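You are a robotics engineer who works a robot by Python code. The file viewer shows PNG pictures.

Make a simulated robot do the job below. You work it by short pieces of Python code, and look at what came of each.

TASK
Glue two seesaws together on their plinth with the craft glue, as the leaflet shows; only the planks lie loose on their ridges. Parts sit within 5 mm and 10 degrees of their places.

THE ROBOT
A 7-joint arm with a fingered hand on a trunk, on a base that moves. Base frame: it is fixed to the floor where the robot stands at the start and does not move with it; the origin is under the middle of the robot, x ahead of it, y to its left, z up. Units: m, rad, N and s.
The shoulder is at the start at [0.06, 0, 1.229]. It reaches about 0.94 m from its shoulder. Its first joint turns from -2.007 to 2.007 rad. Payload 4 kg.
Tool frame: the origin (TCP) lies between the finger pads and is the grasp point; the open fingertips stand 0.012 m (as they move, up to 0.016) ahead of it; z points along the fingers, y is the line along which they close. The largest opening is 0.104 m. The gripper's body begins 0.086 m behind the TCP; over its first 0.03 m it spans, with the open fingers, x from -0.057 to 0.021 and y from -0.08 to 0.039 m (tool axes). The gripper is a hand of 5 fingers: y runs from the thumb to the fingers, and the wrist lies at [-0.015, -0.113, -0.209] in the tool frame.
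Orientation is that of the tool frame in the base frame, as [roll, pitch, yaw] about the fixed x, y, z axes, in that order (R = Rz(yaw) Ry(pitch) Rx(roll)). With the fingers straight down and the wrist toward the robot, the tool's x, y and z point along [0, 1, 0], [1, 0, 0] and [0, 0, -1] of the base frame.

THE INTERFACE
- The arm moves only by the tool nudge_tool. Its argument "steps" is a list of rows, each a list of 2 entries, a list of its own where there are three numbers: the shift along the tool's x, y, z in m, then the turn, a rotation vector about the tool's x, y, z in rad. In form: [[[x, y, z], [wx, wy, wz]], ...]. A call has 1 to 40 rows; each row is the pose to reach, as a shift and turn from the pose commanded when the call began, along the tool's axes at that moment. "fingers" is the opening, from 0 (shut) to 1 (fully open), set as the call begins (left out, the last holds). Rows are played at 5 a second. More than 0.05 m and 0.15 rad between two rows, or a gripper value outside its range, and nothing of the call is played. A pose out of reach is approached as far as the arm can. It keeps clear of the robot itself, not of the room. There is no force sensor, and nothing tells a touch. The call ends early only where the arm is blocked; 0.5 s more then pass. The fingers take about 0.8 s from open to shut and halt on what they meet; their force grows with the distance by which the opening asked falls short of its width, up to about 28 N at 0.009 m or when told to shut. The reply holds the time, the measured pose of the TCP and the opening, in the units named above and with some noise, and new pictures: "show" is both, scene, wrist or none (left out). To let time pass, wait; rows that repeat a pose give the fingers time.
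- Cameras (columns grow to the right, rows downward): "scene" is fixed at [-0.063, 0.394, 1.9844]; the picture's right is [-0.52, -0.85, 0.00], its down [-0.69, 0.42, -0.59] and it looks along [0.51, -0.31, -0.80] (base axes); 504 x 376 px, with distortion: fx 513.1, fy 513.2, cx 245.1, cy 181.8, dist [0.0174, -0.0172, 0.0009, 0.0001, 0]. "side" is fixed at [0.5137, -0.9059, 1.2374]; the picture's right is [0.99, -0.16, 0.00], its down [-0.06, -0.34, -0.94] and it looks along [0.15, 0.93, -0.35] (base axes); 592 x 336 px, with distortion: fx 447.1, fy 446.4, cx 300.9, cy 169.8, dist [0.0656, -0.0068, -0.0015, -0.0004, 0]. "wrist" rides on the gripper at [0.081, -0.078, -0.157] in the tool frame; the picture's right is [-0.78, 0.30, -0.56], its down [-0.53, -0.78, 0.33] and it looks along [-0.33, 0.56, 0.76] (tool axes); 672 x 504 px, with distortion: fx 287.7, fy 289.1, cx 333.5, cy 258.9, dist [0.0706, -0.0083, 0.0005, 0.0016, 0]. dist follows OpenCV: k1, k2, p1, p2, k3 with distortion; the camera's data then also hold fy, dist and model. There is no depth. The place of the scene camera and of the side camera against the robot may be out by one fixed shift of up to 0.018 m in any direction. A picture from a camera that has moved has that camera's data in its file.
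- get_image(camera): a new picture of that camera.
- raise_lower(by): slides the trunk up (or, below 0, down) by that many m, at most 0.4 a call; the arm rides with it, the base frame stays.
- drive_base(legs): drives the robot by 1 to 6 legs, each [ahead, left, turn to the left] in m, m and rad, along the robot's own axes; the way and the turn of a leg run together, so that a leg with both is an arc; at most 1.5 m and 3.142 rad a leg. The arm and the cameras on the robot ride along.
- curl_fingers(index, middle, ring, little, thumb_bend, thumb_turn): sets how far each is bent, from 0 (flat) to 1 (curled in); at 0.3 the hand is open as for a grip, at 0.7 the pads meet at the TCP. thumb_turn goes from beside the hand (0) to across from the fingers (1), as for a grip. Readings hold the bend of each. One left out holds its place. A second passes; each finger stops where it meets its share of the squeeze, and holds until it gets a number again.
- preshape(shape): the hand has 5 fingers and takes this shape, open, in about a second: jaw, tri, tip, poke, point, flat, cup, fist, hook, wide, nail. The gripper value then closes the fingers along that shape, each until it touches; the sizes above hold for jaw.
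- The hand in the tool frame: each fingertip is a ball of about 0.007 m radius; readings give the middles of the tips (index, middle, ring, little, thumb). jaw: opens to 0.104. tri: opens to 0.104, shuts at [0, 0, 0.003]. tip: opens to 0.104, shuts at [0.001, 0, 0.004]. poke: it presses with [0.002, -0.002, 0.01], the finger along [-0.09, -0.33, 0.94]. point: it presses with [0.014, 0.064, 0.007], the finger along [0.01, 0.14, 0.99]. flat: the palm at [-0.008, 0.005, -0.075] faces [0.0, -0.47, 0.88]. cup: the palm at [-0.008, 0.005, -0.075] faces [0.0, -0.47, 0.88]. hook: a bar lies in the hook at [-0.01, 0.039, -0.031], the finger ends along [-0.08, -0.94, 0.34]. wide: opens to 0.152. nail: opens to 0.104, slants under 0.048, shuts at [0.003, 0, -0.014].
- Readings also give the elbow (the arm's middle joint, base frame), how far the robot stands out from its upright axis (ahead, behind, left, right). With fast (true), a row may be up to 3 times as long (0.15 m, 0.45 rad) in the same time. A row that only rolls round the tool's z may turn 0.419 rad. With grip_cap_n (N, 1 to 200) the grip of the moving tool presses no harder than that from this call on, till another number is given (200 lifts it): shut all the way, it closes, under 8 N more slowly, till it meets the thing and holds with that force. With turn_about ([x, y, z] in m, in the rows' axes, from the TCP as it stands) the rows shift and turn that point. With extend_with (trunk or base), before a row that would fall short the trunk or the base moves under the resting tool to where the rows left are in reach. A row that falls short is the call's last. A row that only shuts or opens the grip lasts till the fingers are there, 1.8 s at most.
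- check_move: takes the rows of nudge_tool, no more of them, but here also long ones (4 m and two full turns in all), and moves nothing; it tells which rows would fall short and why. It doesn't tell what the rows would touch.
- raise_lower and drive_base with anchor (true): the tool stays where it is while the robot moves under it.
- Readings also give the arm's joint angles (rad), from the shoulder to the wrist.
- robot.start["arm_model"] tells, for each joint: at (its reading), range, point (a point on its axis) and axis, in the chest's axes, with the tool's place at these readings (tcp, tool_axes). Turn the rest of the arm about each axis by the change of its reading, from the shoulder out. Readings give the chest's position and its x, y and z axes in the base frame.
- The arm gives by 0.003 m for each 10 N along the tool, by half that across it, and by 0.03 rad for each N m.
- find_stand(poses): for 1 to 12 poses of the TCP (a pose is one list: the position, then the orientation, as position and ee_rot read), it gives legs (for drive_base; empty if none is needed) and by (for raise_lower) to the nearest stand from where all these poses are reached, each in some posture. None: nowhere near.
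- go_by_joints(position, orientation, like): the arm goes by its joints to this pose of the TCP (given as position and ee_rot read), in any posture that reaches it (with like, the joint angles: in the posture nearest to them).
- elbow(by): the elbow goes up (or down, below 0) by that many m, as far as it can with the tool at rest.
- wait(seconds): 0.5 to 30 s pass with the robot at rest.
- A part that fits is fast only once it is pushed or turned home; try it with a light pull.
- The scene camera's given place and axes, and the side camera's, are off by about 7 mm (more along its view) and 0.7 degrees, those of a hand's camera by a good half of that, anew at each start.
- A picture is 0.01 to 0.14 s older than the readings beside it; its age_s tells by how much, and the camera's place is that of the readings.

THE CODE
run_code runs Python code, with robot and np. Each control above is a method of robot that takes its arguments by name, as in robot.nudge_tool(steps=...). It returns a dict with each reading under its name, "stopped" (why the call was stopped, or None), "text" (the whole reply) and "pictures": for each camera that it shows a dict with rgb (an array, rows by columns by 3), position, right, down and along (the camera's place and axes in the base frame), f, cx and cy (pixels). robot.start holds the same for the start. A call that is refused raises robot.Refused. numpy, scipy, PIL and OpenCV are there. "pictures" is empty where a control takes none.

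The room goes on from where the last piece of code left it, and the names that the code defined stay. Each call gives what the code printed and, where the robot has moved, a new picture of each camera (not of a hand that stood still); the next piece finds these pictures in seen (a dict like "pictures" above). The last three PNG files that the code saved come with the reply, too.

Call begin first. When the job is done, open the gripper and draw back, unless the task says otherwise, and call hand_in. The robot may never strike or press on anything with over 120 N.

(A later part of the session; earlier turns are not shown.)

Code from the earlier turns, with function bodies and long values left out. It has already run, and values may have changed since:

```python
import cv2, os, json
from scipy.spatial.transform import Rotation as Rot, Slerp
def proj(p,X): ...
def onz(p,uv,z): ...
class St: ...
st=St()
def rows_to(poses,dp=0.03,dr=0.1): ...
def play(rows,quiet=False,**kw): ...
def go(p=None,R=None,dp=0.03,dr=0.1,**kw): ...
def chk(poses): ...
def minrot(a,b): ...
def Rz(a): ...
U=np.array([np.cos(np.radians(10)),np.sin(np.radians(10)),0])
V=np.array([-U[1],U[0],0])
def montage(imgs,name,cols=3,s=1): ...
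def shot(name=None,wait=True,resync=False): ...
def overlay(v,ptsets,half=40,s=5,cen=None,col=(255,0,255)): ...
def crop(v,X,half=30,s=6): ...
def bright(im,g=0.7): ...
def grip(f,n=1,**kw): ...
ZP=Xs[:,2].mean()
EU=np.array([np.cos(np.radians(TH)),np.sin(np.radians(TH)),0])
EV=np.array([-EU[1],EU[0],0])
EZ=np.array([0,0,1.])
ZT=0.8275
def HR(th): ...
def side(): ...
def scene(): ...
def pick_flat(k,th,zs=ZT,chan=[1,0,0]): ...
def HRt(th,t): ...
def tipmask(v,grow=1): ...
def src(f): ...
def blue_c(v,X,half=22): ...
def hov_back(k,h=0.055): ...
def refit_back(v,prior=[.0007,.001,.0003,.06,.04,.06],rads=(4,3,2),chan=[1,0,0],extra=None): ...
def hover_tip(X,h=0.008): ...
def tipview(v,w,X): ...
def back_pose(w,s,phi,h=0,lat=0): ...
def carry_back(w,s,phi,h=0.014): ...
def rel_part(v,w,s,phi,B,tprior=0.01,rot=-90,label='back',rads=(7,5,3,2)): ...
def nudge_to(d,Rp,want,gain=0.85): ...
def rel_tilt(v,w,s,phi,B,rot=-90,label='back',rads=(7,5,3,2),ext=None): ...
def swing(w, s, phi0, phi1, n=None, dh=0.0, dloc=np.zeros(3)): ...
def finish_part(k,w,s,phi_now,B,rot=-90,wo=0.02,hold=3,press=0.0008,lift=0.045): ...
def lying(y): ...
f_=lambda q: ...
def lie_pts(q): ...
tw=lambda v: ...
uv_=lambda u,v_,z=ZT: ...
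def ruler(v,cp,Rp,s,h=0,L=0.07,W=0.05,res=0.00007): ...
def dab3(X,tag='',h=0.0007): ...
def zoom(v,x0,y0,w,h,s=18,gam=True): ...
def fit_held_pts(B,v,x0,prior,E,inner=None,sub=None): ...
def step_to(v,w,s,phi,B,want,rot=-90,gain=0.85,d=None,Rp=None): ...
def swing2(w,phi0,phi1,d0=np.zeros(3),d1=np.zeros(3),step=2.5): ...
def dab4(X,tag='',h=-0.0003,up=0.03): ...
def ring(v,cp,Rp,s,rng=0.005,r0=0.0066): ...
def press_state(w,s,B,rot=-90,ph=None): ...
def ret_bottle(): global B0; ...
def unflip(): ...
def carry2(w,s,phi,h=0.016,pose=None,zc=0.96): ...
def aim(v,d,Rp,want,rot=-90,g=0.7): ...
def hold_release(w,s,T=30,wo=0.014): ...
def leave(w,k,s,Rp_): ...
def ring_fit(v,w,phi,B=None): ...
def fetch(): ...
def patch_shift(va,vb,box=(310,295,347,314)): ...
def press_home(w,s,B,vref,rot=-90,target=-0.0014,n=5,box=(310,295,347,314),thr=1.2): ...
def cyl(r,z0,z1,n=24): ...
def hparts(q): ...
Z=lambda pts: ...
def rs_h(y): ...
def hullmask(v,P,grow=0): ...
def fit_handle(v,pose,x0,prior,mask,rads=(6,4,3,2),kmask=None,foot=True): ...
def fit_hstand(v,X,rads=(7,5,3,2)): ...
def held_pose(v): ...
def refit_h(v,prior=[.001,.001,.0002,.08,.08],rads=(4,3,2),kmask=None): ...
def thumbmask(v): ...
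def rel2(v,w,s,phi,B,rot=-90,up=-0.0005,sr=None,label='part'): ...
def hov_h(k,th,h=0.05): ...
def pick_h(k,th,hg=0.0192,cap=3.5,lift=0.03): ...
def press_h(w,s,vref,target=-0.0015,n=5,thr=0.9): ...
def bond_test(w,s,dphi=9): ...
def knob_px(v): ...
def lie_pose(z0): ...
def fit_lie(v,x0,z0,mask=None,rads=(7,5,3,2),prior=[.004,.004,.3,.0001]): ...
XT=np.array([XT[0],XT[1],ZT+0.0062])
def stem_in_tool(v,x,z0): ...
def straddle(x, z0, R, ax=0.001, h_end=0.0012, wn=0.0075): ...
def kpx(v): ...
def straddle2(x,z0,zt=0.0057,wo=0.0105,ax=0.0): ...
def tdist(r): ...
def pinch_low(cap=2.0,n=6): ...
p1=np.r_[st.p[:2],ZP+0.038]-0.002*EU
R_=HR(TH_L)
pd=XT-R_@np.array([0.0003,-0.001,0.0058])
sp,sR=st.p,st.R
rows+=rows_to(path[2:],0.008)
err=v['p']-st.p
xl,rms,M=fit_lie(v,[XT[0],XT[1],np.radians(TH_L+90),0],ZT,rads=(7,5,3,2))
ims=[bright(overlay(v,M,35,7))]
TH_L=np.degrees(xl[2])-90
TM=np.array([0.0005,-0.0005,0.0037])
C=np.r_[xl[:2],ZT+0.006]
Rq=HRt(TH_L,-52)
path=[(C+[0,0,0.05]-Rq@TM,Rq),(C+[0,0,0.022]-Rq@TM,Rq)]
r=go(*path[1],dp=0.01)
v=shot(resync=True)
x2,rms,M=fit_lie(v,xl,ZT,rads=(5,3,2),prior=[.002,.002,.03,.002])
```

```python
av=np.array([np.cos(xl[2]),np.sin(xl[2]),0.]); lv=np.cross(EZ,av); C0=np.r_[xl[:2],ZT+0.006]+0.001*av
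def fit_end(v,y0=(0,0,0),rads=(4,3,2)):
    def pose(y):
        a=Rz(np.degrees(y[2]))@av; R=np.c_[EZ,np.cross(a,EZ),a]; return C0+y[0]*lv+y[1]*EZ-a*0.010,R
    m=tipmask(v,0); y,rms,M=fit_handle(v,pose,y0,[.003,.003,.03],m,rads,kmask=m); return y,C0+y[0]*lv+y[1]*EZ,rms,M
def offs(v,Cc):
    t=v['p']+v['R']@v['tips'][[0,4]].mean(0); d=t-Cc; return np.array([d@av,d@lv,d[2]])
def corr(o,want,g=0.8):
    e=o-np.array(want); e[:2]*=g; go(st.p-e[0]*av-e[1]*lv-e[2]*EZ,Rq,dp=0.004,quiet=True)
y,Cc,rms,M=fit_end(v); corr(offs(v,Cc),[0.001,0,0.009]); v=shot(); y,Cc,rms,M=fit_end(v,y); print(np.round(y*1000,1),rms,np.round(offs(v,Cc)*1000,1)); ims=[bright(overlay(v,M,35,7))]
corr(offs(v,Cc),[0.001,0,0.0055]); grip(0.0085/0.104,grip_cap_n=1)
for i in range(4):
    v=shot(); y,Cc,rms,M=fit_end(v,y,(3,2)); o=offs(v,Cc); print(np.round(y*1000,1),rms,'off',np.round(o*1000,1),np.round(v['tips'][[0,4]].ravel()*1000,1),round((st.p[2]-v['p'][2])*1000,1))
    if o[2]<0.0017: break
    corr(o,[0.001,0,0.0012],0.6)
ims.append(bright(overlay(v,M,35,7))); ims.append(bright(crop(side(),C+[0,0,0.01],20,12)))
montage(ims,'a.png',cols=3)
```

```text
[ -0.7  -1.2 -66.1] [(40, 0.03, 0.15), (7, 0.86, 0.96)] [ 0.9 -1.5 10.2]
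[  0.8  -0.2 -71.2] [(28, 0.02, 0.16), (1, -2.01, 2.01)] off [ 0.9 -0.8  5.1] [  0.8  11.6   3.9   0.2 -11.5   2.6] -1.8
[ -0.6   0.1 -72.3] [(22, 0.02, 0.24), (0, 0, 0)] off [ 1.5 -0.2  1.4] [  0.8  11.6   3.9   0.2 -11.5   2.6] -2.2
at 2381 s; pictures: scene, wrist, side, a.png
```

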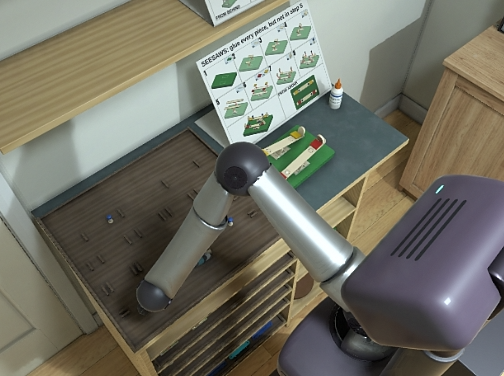

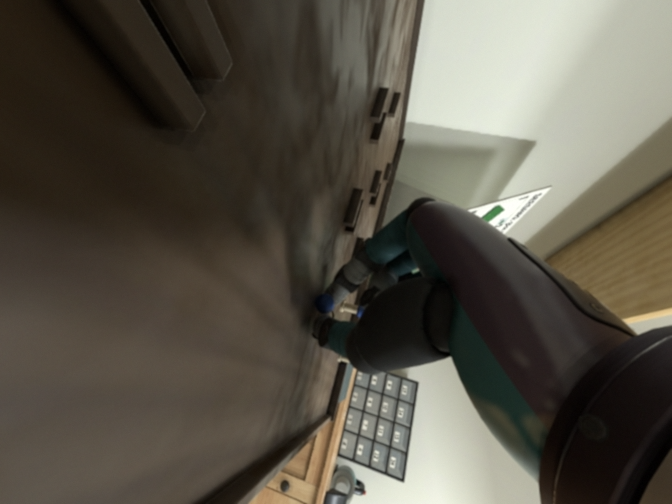

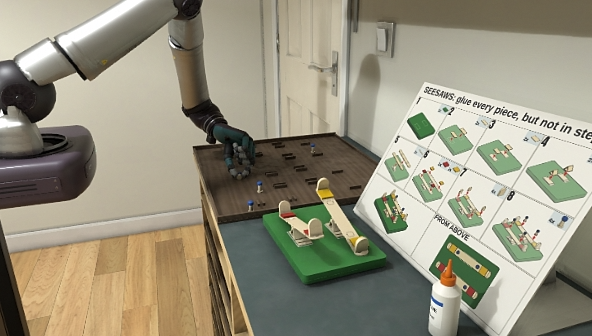

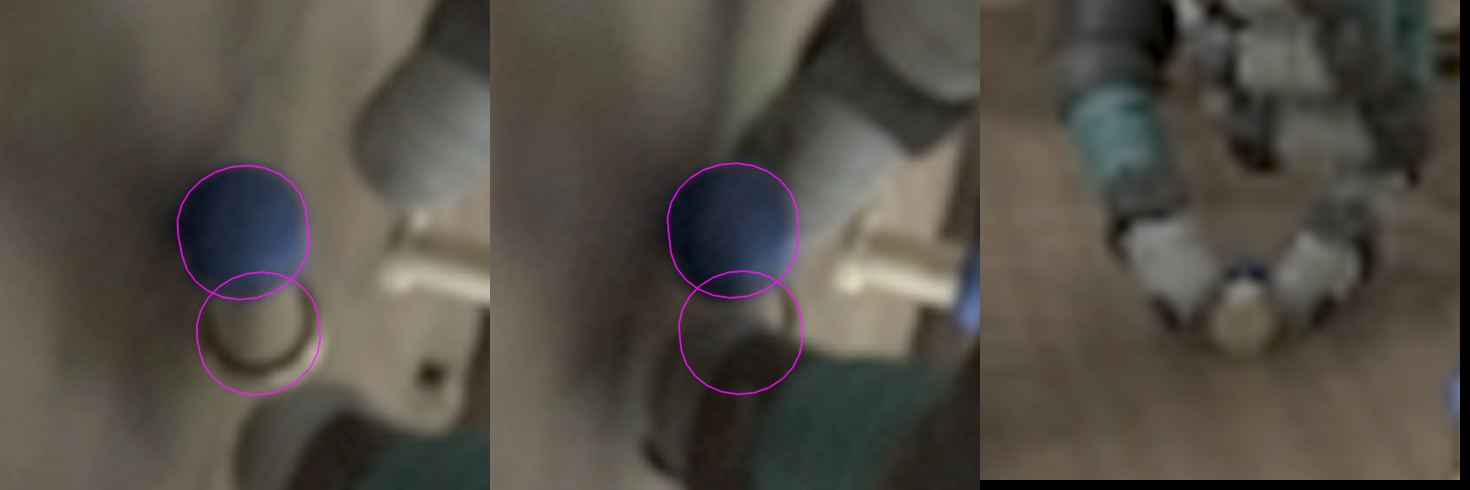

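```python
r=pinch_low(cap=2.0,n=4); vq=shot(wait=False); print(np.round(offs(vq,Cc)*1000,1))
r=play([(st.p+[0,0,0.003],st.R),(st.p+[0,0,0.006],st.R),(st.p+[0,0,0.010],st.R)],quiet=True,grip_cap_n=1); ims=[zoom(vq,300,280,55,55,8)]
for i in range(2):
    v=shot(wait=(i>0)); print(v['clock'],kpx(v),np.round(v['tips'][[0,4]].ravel()*1000,1)); ims.append(zoom(v,300,280,55,55,8))
ims.append(bright(crop(side(),C+[0,0,0.01],20,11)))
montage(ims,'a.png',cols=4)
```

```text
2381.9 18.8 [ 0.9 10.2  3.4  0.5 -8.6  3.2] -6.1
[1.6 0.  0. ]
2383.2 (array([324.11, 302.47]), 205) [ 0.9 10.2  3.4 -0.1 -9.1  2.7]
2383.7 (array([323.48, 301.11]), 206) [ 0.9 10.2  3.4 -0.1 -9.1  2.7]
at 2384 s; pictures: scene, wrist, side, a.png
```

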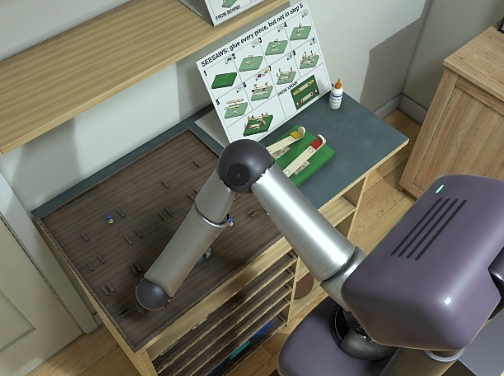

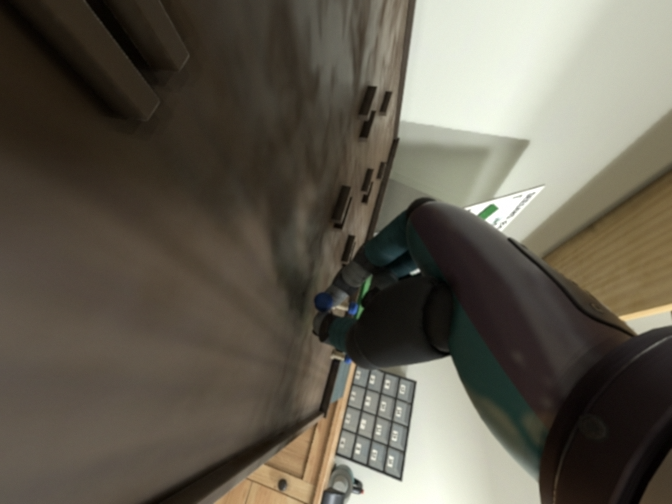

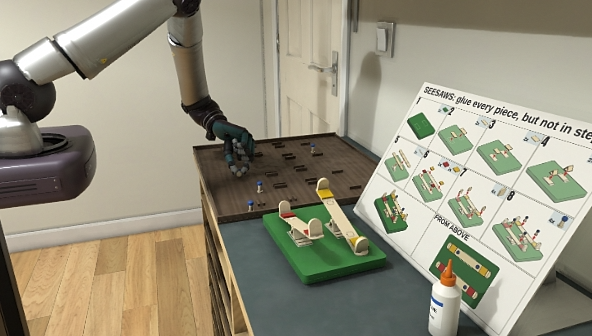

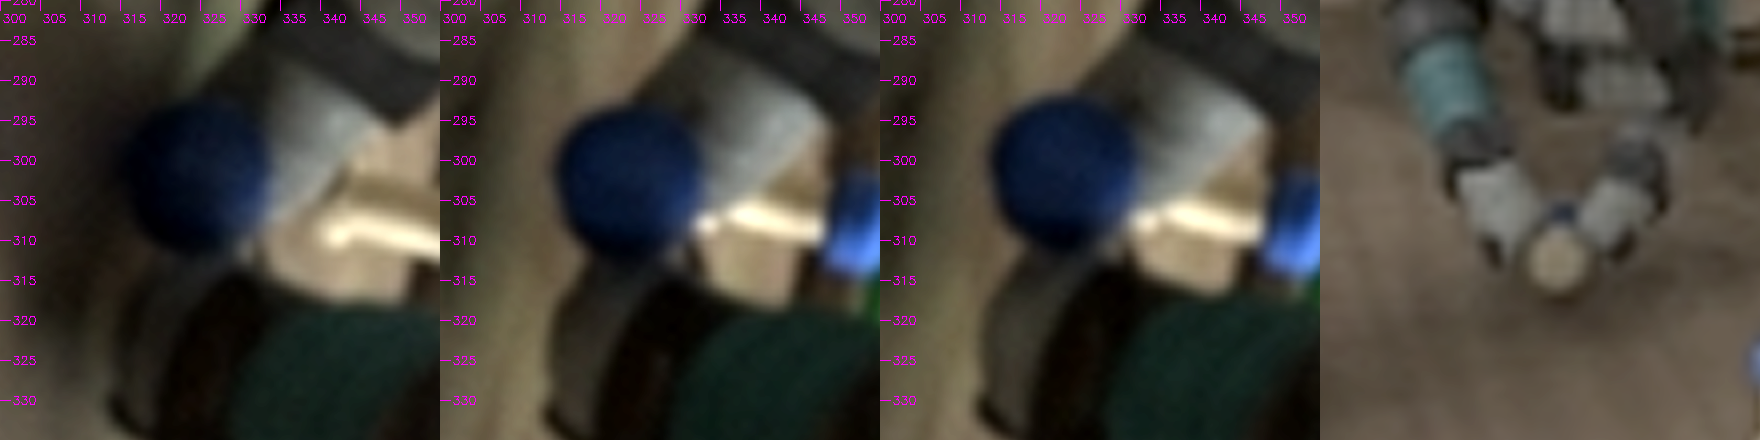

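```python
ct=vq['R'].T@(Cc-0.010*av-vq['p']); at=vq['R'].T@av; mid=vq['R'].T@(Cc-vq['p'])
ts=np.linspace(-52,36,15)[1:]; rows=[]
for t_ in ts:
    R_=HRt(TH_L,t_); rows.append((np.r_[Cc[:2],ZT+0.018]-R_@mid,R_))
print(chk(rows).split('\n')[0]); r=play(rows); v=shot(); print(tdist(r),kpx(v))
b=v['p']+v['R']@ct; a=v['R']@at; print('base h',round((b[2]-ZT)*1000,1),'axis',np.round(a,3))
def pose_t(y):
    Rb=Rot.from_rotvec([y[2],y[3],0]).as_matrix()@minrot(EZ,a); return b+np.array([y[0],y[1],y[4]]),Rb
m=thumbmask(v); y,rms,M=fit_handle(v,pose_t,np.zeros(5),[.001,.001,.1,.1,.001],tipmask(v,0),(4,3,2),kmask=m); print(np.round(y[[0,1,4]]*1000,1),np.round(np.degrees(y[2:4]),1),rms)
montage([bright(overlay(v,M,30,8)),bright(crop(side(),b+[0,0,0.012],20,12)),bright(crop(scene(),b,30,8))],'a.png',cols=3)
```

```text
every row is in reach
t 2387.9 pos [0.5363 0.1412 0.8505] err mm [-0.2  1.2  1.2] rot 0.0079 w 0.0001
11.0 None
base h 9.1 axis [0.007 0.036 0.999]
[-0.1 -0.1 -0.1] [ 2.8 -1.6] [(9, 0.1, 0.27), (0, 0, 0)]
at 2390 s; pictures: scene, wrist, side, a.png
```

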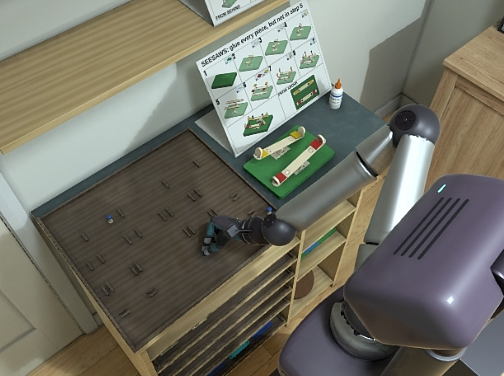

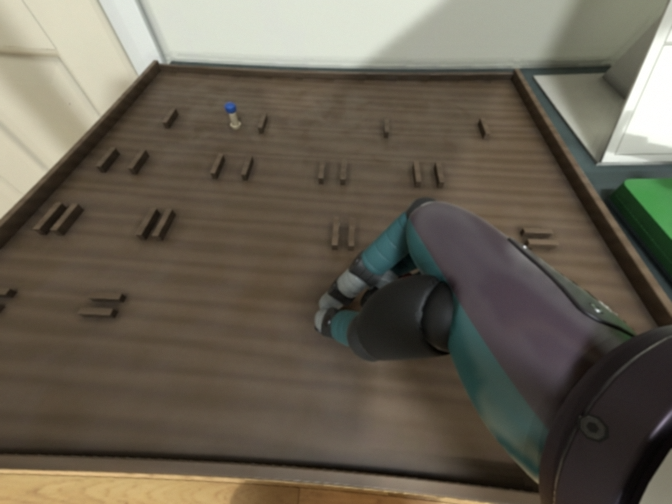

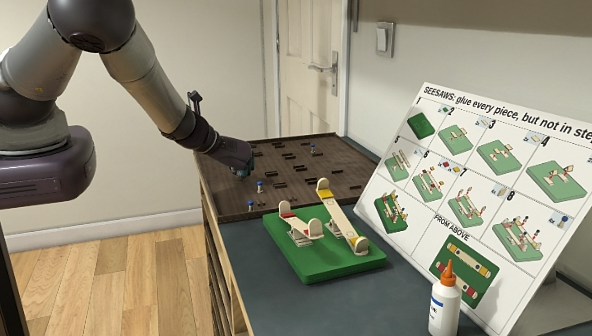

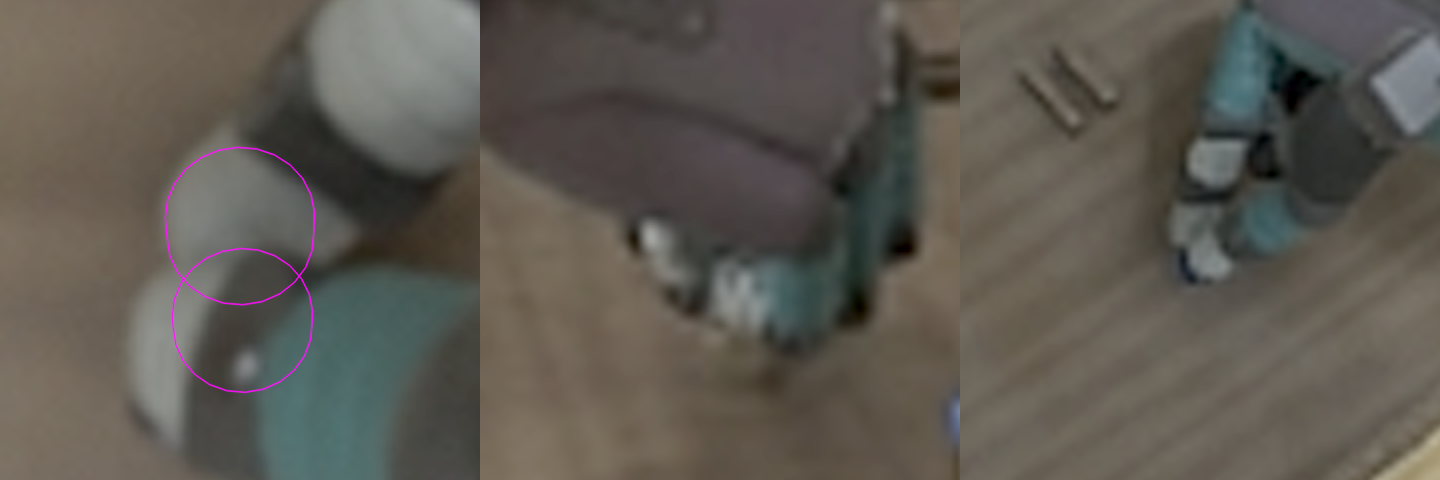

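```python
Rv=HR(TH_L); go(st.p+[0,0,0.02],dp=0.01,quiet=True); go(np.r_[Cc[:2],ZT+0.045]-0.012*av,Rv,dp=0.02,dr=0.12,fingers=0.03/0.104,quiet=True); v=shot(resync=True)
x2,rms,M=fit_lie(v,xl,ZT,rads=(9,7,5,3,2)); print(np.round((x2-xl)[:2]*1000,1),np.degrees(x2[2]),rms)
montage([bright(overlay(v,M,50,6)),bright(crop(side(),Cc,25,12))],'a.png',cols=3)
```

```text
[-1.2 -6.5] 81.83476555393875 [(32, 0.4, 0.41), (19, 0.49, 0.7)]
at 2395 s; pictures: scene, wrist, side, a.png
```

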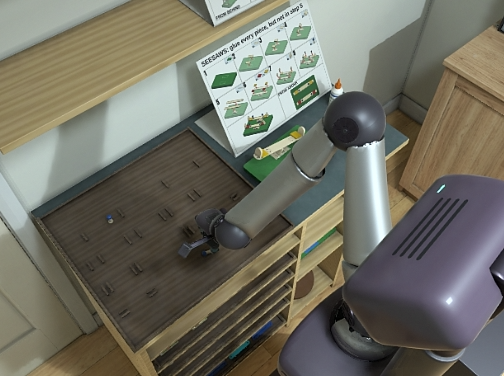

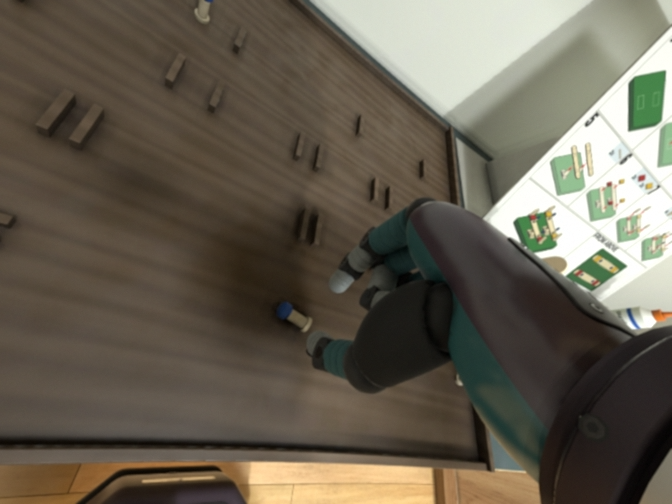

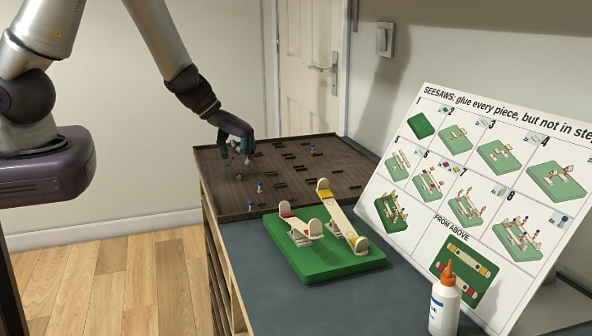

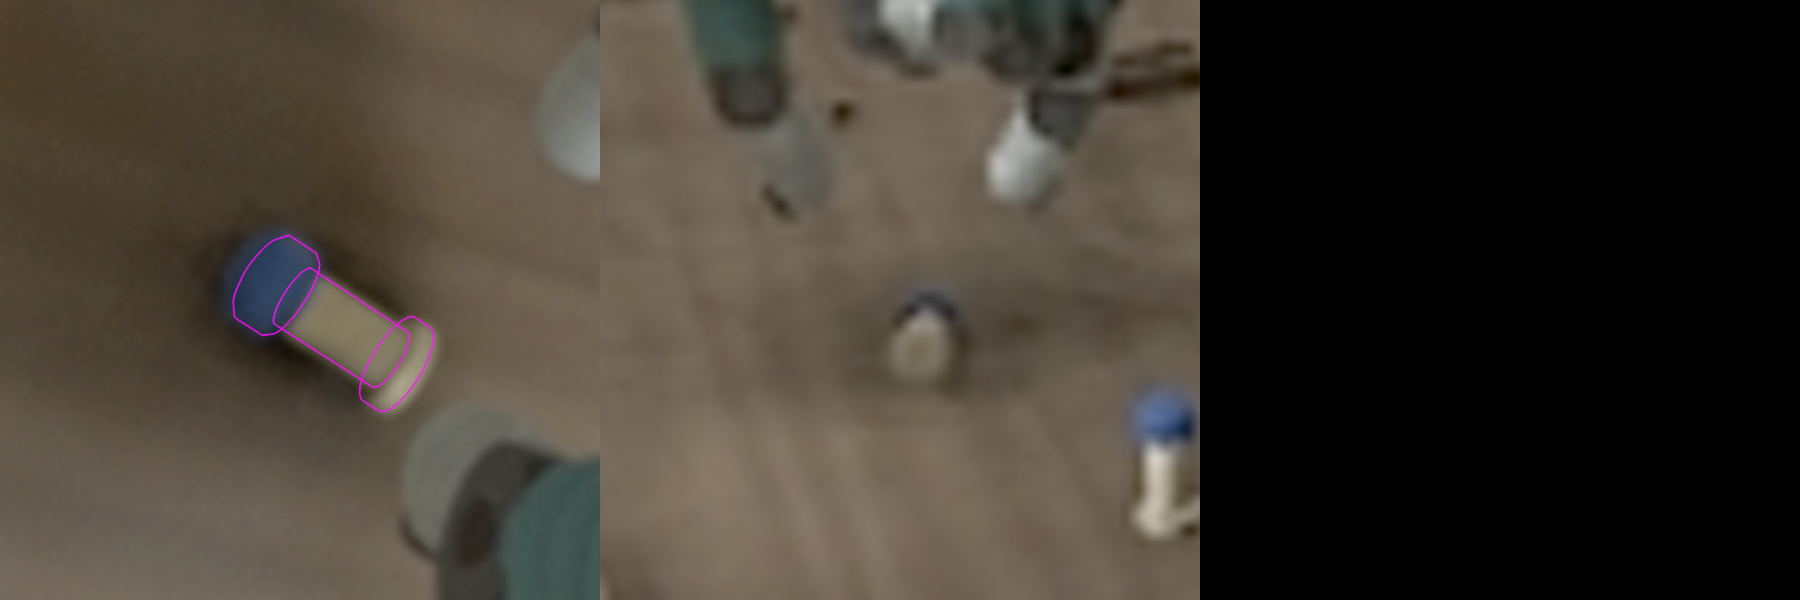

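```python
xl=x2
def topview(v,c,z,half=0.035,s=12000):
    n=int(2*half*s); g=(np.arange(n)-n/2)/s
    A,B=np.meshgrid(g,g); P=np.array([c[0],c[1],z])-A[...,None]*V-B[...,None]*U
    uv=proj(v,P.reshape(-1,3)).reshape(n,n,2).astype('f4'); im=cv2.remap(v['rgb'],uv[...,0],uv[...,1],cv2.INTER_CUBIC)
    lo,hi=np.percentile(im,[0.5,99.5]); im=np.clip((im-lo)/(hi-lo)*255,0,255).astype('u1')
    for k in np.arange(-half,half+1e-6,0.005):
        q=int(round(n/2+k*s)); cv2.line(im,(q,0),(q,8),(255,0,255),1); cv2.putText(im,'%d'%round(-k*1000),(q+2,20),0,0.4,(255,0,255),1); cv2.line(im,(0,q),(8,q),(255,0,255),1); cv2.putText(im,'%d'%round(-k*1000),(10,q+4),0,0.4,(255,0,255),1)
    return im
XR=onz(v,np.array([[310,228.]]),ZT+0.005); XR=np.array(XR).reshape(-1)[:3]; print(XR,XR@U,XR@V)
montage([topview(v,XR,ZT+0.005)],'a.png',cols=1)
```

```text
[0.6151 0.1477 0.8325] 0.6313651384752701 0.038698430307810075
at 2395 s; pictures: a.png
```

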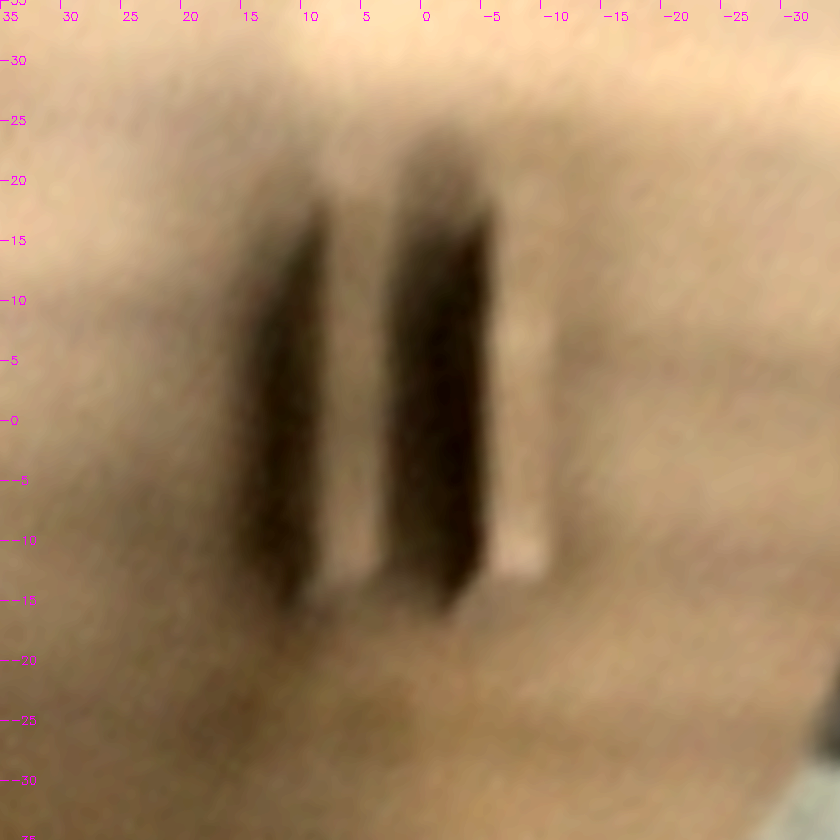

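```python
Rl=HR(np.degrees(xl[2])-90)
go(np.r_[xl[:2],ZT+0.006]-Rl@[0.0004,-0.0005,0.016],Rl,dp=0.01,fingers=0.017/0.104,quiet=True)
xl,v,M=straddle2(xl,ZT,zt=0.0052,wo=0.0085); ims=[zoom(v,295,280,55,50,8)]
r=pinch_low()
r=play([(st.p+[0,0,0.003],st.R),(st.p+[0,0,0.006],st.R),(st.p+[0,0,0.011],st.R)],quiet=True,grip_cap_n=1)
for i in range(2):
    v=shot(wait=(i>0)); print(v['clock'],kpx(v),np.round(v['tips'][[0,4]].ravel()*1000,1),np.round((v['p'][2]-ZT)*1000,1)); ims.append(zoom(v,295,280,55,50,8))
montage(ims,'a.png',cols=4)
```

```text
stem [ 0.6 -0.7  8.4] tips [  0.8  12.1   4.2  -0.3 -12.2   3.9] cmd-meas -0.4
stem [ 0.2 -0.6  5. ] tips [  0.8  12.1   4.2  -0.3 -12.2   3.9] cmd-meas -0.2
   2402.8 18.2 [ 1.3  8.7  4.1 -0.1 -9.5  3.3] -2.1
2404.1 (array([304.19, 307.9 ]), 177) [ 0.4  6.4  5.3  0.2 -6.5  3.9] 22.5
2405.1 (array([304.3 , 307.86]), 179) [ 0.4  4.2  4.  -1.4 -6.4  4.2] 22.5
at 2406 s; pictures: scene, wrist, side, a.png
```

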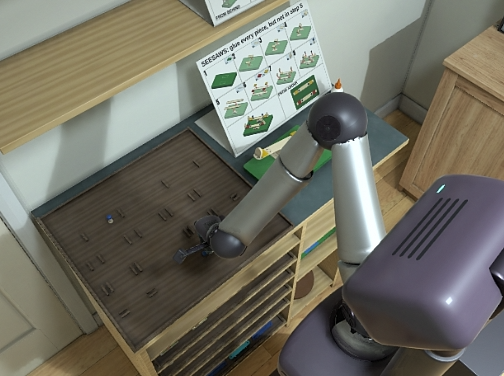

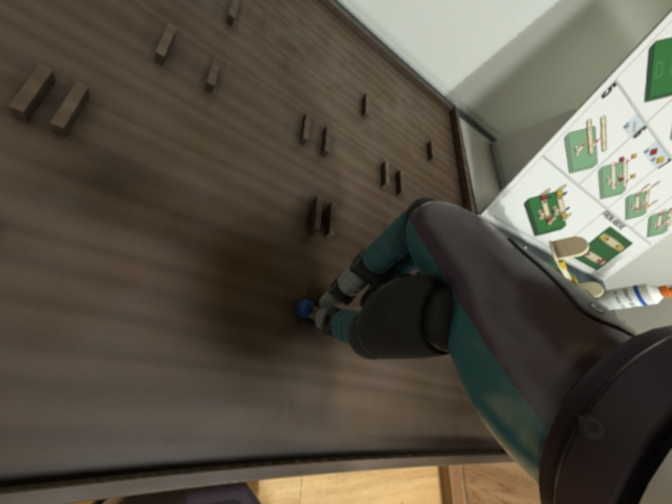

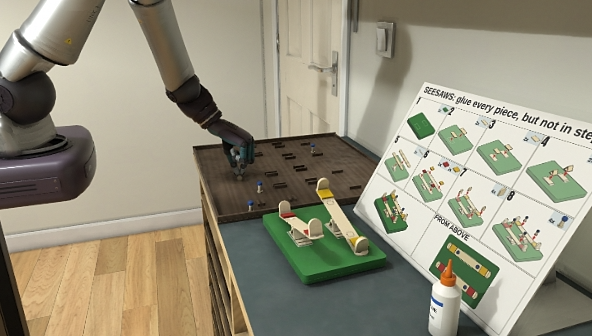

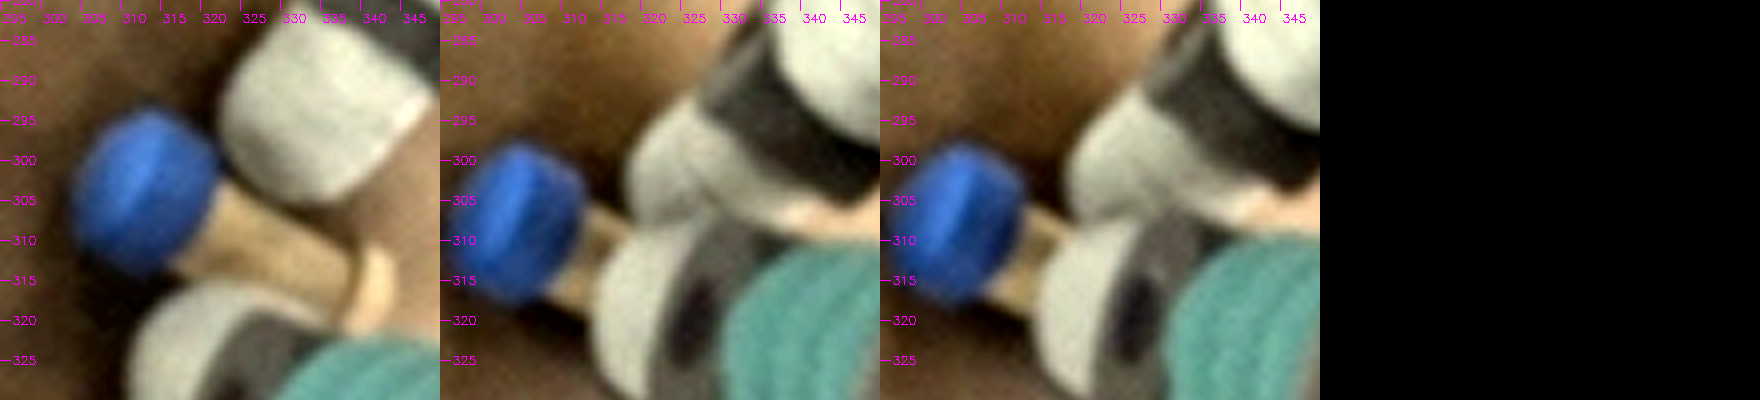

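```python
go(st.p+[0,0,0.03],dp=0.01,quiet=True); st.last=robot.preshape(shape='nail'); ims=[]; NT={}
for w_ in (0.03,0.018,0.012,0.006,0.0):
    grip(w_/0.104,grip_cap_n=3); v=shot(); NT[w_]=v['tips'].copy(); print(w_,np.round(v['tips'][[0,4,1,2,3]].ravel()*1000,1))
    if w_ in (0.018,0.006,0.0): ims.append(bright(crop(side(),v['p']+[0,0,0.015],25,10))); ims.append(zoom(v,305,265,62,62,8))
grip(0.02/0.104); v=shot(resync=True); x2,rms,M=fit_lie(v,xl,ZT,rads=(7,5,3,2)); print(np.round((x2-xl)[:2]*1000,1),np.degrees(x2[2]),rms); xl=x2
montage([ims[i] for i in (0,2,4,1,3,5)],'a.png',cols=3); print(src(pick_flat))
```

```text
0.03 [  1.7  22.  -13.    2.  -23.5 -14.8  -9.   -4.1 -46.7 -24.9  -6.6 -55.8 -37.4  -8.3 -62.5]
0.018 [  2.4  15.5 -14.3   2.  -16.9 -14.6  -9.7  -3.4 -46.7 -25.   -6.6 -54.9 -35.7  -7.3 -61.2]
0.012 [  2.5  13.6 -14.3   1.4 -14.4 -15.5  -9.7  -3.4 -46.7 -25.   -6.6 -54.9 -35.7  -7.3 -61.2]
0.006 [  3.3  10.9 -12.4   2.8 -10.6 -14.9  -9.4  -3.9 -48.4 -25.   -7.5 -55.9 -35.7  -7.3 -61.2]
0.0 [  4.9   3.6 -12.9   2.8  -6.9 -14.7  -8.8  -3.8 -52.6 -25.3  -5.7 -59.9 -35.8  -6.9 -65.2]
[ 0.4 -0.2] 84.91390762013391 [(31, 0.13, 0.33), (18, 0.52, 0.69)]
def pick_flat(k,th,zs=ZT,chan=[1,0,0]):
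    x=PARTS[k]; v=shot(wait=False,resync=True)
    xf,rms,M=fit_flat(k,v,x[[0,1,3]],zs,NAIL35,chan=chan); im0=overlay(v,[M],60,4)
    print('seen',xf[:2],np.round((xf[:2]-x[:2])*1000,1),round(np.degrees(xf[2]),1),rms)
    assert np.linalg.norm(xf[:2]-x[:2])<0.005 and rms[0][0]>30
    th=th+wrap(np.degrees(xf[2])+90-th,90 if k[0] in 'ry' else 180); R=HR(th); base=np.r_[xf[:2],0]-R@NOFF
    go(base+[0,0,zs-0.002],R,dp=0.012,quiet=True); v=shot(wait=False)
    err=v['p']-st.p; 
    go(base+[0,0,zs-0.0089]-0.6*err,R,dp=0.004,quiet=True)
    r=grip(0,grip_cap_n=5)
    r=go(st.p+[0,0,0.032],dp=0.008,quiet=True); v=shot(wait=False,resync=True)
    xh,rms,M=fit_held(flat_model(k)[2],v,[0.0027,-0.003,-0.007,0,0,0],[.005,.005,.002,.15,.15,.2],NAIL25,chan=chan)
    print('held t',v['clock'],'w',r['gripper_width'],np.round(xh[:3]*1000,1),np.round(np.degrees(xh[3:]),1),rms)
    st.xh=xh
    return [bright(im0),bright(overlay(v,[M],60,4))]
at 2422 s; pictures: scene, wrist, side, a.png
```

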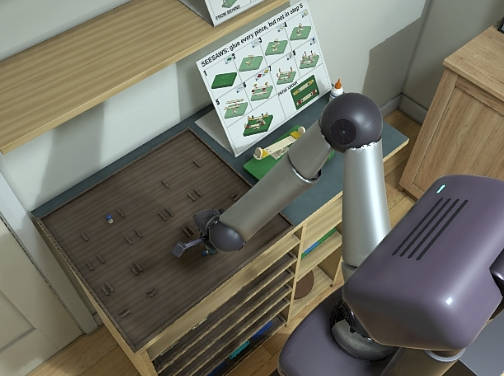

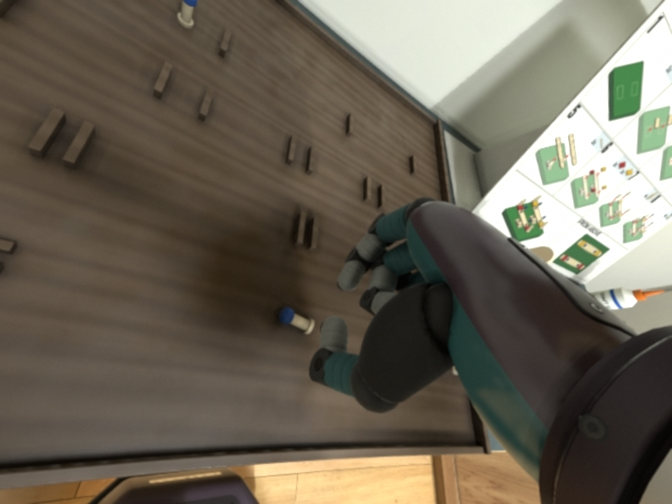

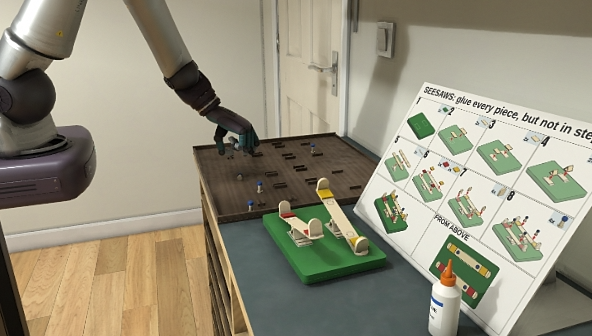

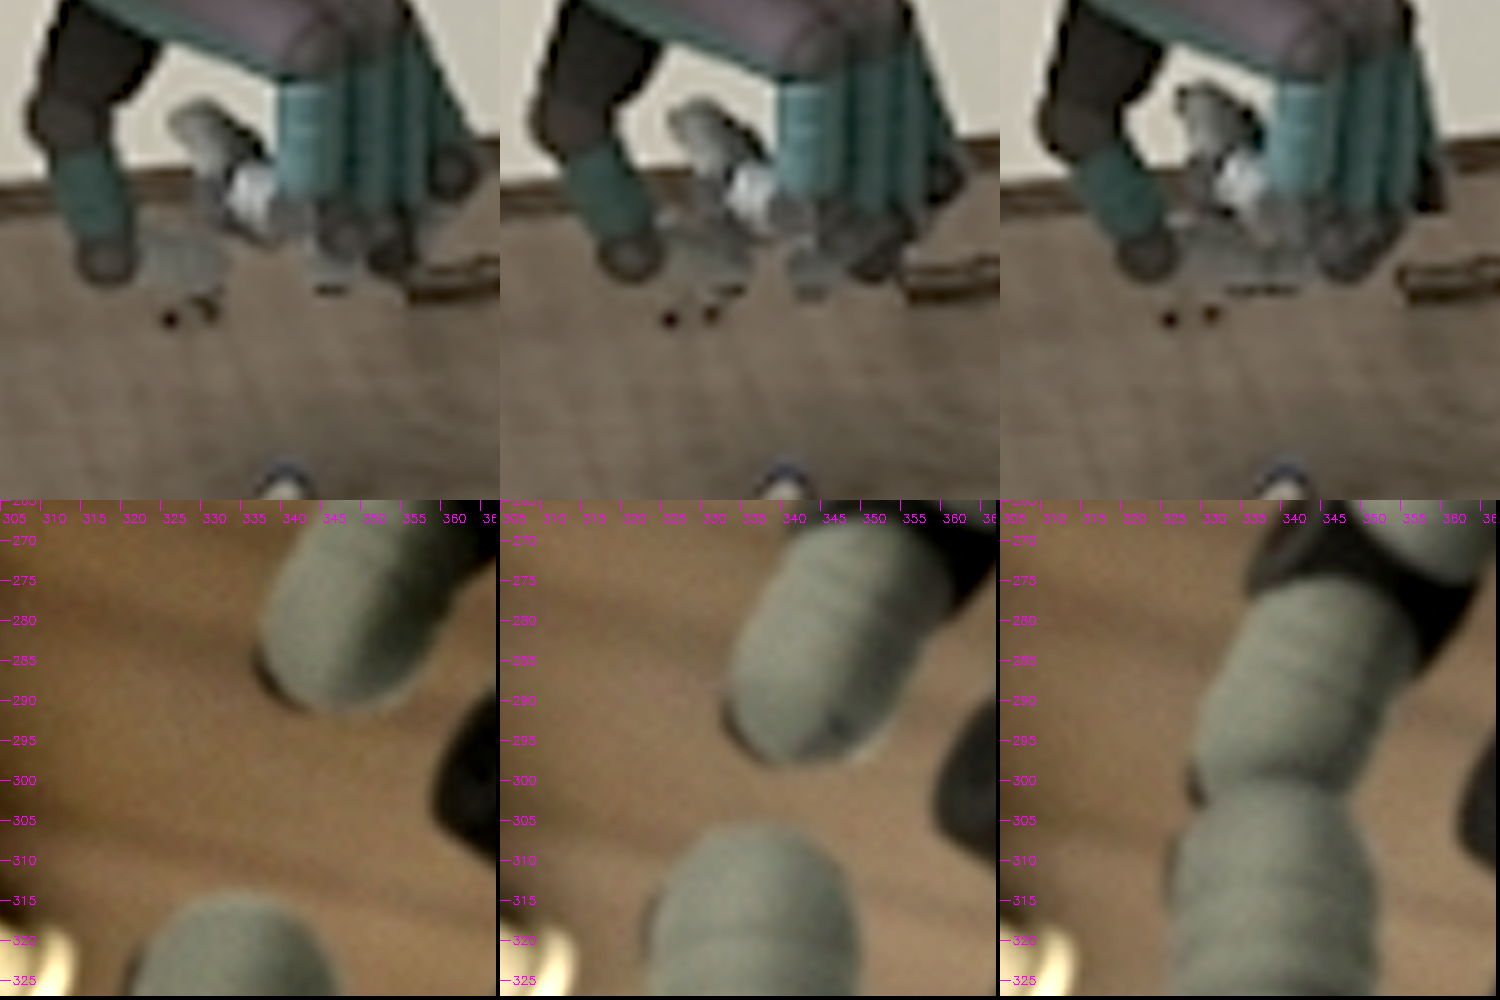

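```python
TH_L=np.degrees(xl[2])-90; av=np.array([np.cos(xl[2]),np.sin(xl[2]),0.]); lv=np.cross(EZ,av); C0=np.r_[xl[:2],ZT+0.006]+0.0005*av
TN=np.array([0.0025,-0.0007,-0.0143]); Rq=HRt(TH_L,-51)
path=[(C0+[0,0,0.05]-Rq@TN,Rq),(C0+[0,0,0.018]+0.002*av-Rq@TN,Rq)]; print(chk(path+[(C0+[0,0,0.001]-Rq@TN,Rq)]).split('\n')[0])
r=play(rows_to(path[:1],0.02,0.12),fingers=0.014/0.104,quiet=True); r=go(*path[1],dp=0.01); v=shot(); print('cam h',v['position'][2]-ZT)
y,Cc,rms,M=fit_end(v,rads=(6,4,3,2)); o=offs(v,Cc); print(np.round(y*1000,1),rms,np.round(o*1000,1)); ims=[bright(overlay(v,M,35,7))]
corr(o,[0.002,0,0.006])
for i in range(3):
    v=shot(); y,Cc,rms,M=fit_end(v,y,(3,2)); o=offs(v,Cc); print(np.round(y*1000,1),rms,'off',np.round(o*1000,1),np.round(v['tips'][[0,4]].ravel()*1000,1),round((st.p[2]-v['p'][2])*1000,1))
    if o[2]<0.002: break
    corr(o,[0.002,0,0.0012],0.6)
print('cam h',v['position'][2]-ZT)
ims.append(bright(overlay(v,M,35,7))); ims.append(bright(crop(side(),C0+[0,0,0.01],20,12)))
montage(ims,'a.png',cols=3)
```

```text
every row is in reach
t 2425.1 pos [0.5383 0.1266 0.8443] err mm [ 1.3  1.5 -0.1] rot 0.0081 w 0.0148
cam h 0.04972708573620255
[ -3.4  -1.3 150. ] [(43, 0.11, 0.17), (13, -0.24, 0.38)] [ 2.4  1.6 18.6]
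[ -4.2  -1.  316.5] [(39, -0.0, 0.25), (9, -0.05, 0.09)] off [1.7 1.9 6.3] [  2.6  15.  -13.3   1.8 -15.4 -14.7] 0.1
[ -6.2  -1.6 347.5] [(35, 0.23, 0.29), (11, -0.1, 0.37)] off [1.8 1.8 1.7] [  2.6  15.  -13.3   1.8 -15.4 -14.7] 0.2
cam h 0.033033203784866405
at 2429 s; pictures: scene, wrist, side, a.png
```

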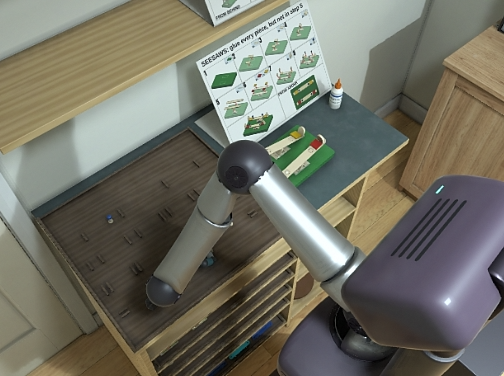

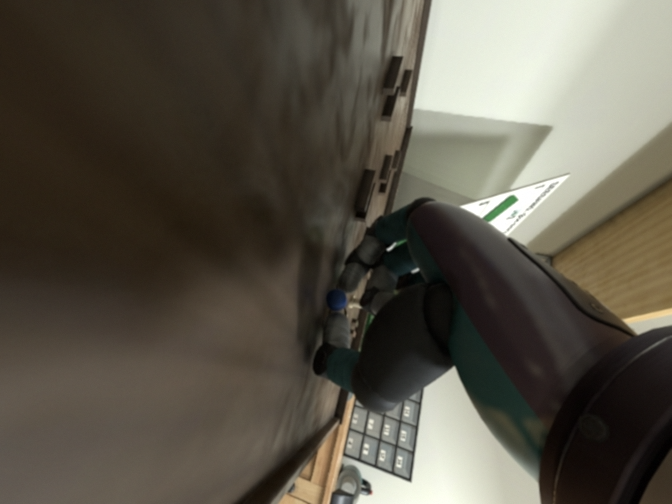

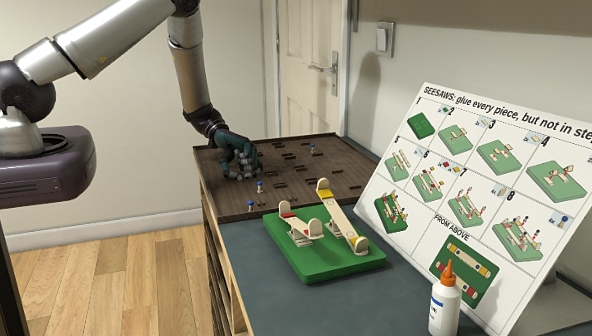

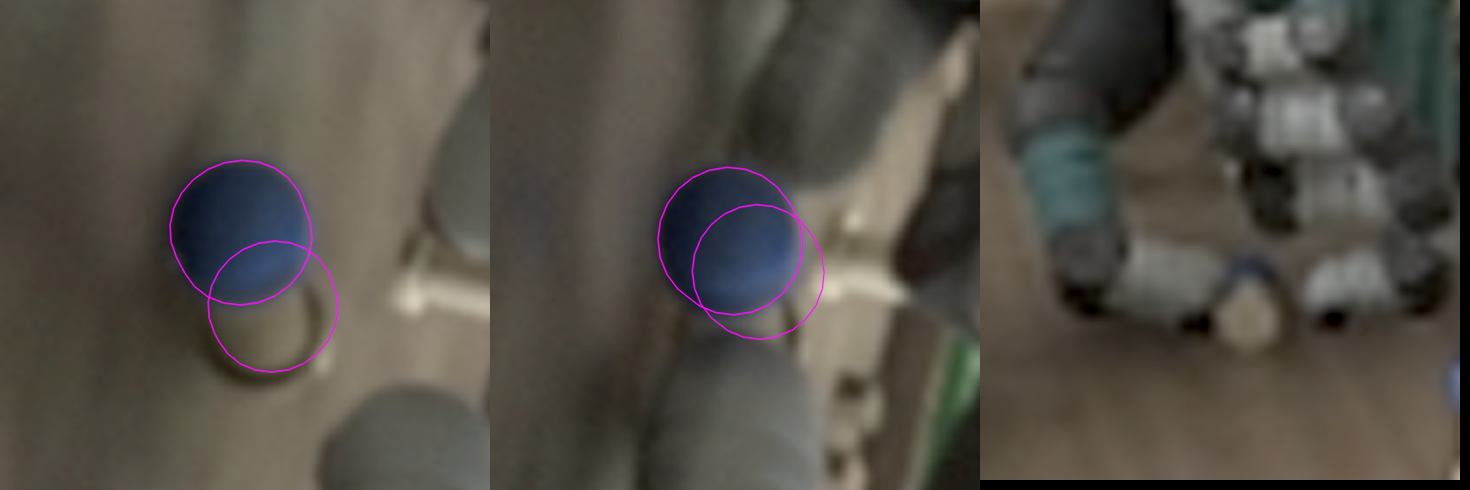

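```python
def fit_end(v,y0=(0,0,0),rads=(4,3,2)):
    def pose(y):
        R=np.c_[EZ,np.cross(av,EZ),av]; return C0+y[0]*lv+y[1]*EZ-av*0.010,R
    m=tipmask(v,0); y,rms,M=fit_handle(v,pose,y0,[.003,.003,.03],m,rads,kmask=None,foot=False); return y,C0+y[0]*lv+y[1]*EZ,rms,M
y,Cc,rms,M=fit_end(v,[-0.002,-0.001,0]); o=offs(v,Cc); print(np.round(y*1000,1),rms,np.round(o*1000,1))
corr(o,[0.002,0,0.0012],0.8); v=shot(); y,Cc,rms,M=fit_end(v,y,(3,2)); o=offs(v,Cc); print(np.round(y*1000,1),rms,np.round(o*1000,1),np.round(v['tips'][[0,4]].ravel()*1000,1))
ims=[bright(overlay(v,M,30,8)),bright(crop(side(),C0+[0,0,0.01],20,12))]
r=grip(0,grip_cap_n=3); vq=shot(wait=False); print(tdist(r),np.round(offs(vq,Cc)*1000,1),np.round(vq['tips'][[0,4]].ravel()*1000,1)); ims.append(zoom(vq,310,270,60,60,8))
r=play([(st.p+[0,0,0.003],st.R),(st.p+[0,0,0.006],st.R),(st.p+[0,0,0.010],st.R)],quiet=True,grip_cap_n=2)
def kpx2(v,loc=(0.009,0,-0.022)):
    c,a=blue_c(v,v['p']+v['R']@np.array(loc),half=20); return (np.round(c,2),round(a)) if c is not None else None
for i in range(3):
    v=shot(wait=(i>0)); print(v['clock'],kpx2(v),np.round(v['tips'][[0,4]].ravel()*1000,1))
    if i!=1: ims.append(zoom(v,310,270,60,60,8))
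ims.append(bright(crop(side(),C0+[0,0,0.01],20,12)))
montage(ims,'a.png',cols=3)
```

```text
[-2.6 -1.6  0. ] [(44, 0.13, 0.28), (0, 0, 0)] [ 1.8 -1.8  1.7]
[-1.  -1.2  0. ] [(44, 0.16, 0.26), (0, 0, 0)] [ 2.4 -1.   0.8] [  2.6  15.  -13.3   3.4 -15.3 -15.3]
26.000000000000004 [ 3.6 -0.9  1.6] [  3.1  12.6 -15.    1.9 -13.4 -16.5]
2431.6 (array([324.33, 293.53]), 200) [  3.5   5.7 -13.    1.5  -7.8 -15.6]
2432.1 (array([323.78, 294.07]), 183) [  5.1   4.8 -12.9   1.5  -7.8 -15.6]
2432.6 (array([323.9 , 294.18]), 187) [  3.6   5.1 -12.9   1.5  -7.8 -15.6]
at 2433 s; pictures: scene, wrist, side, a.png
```

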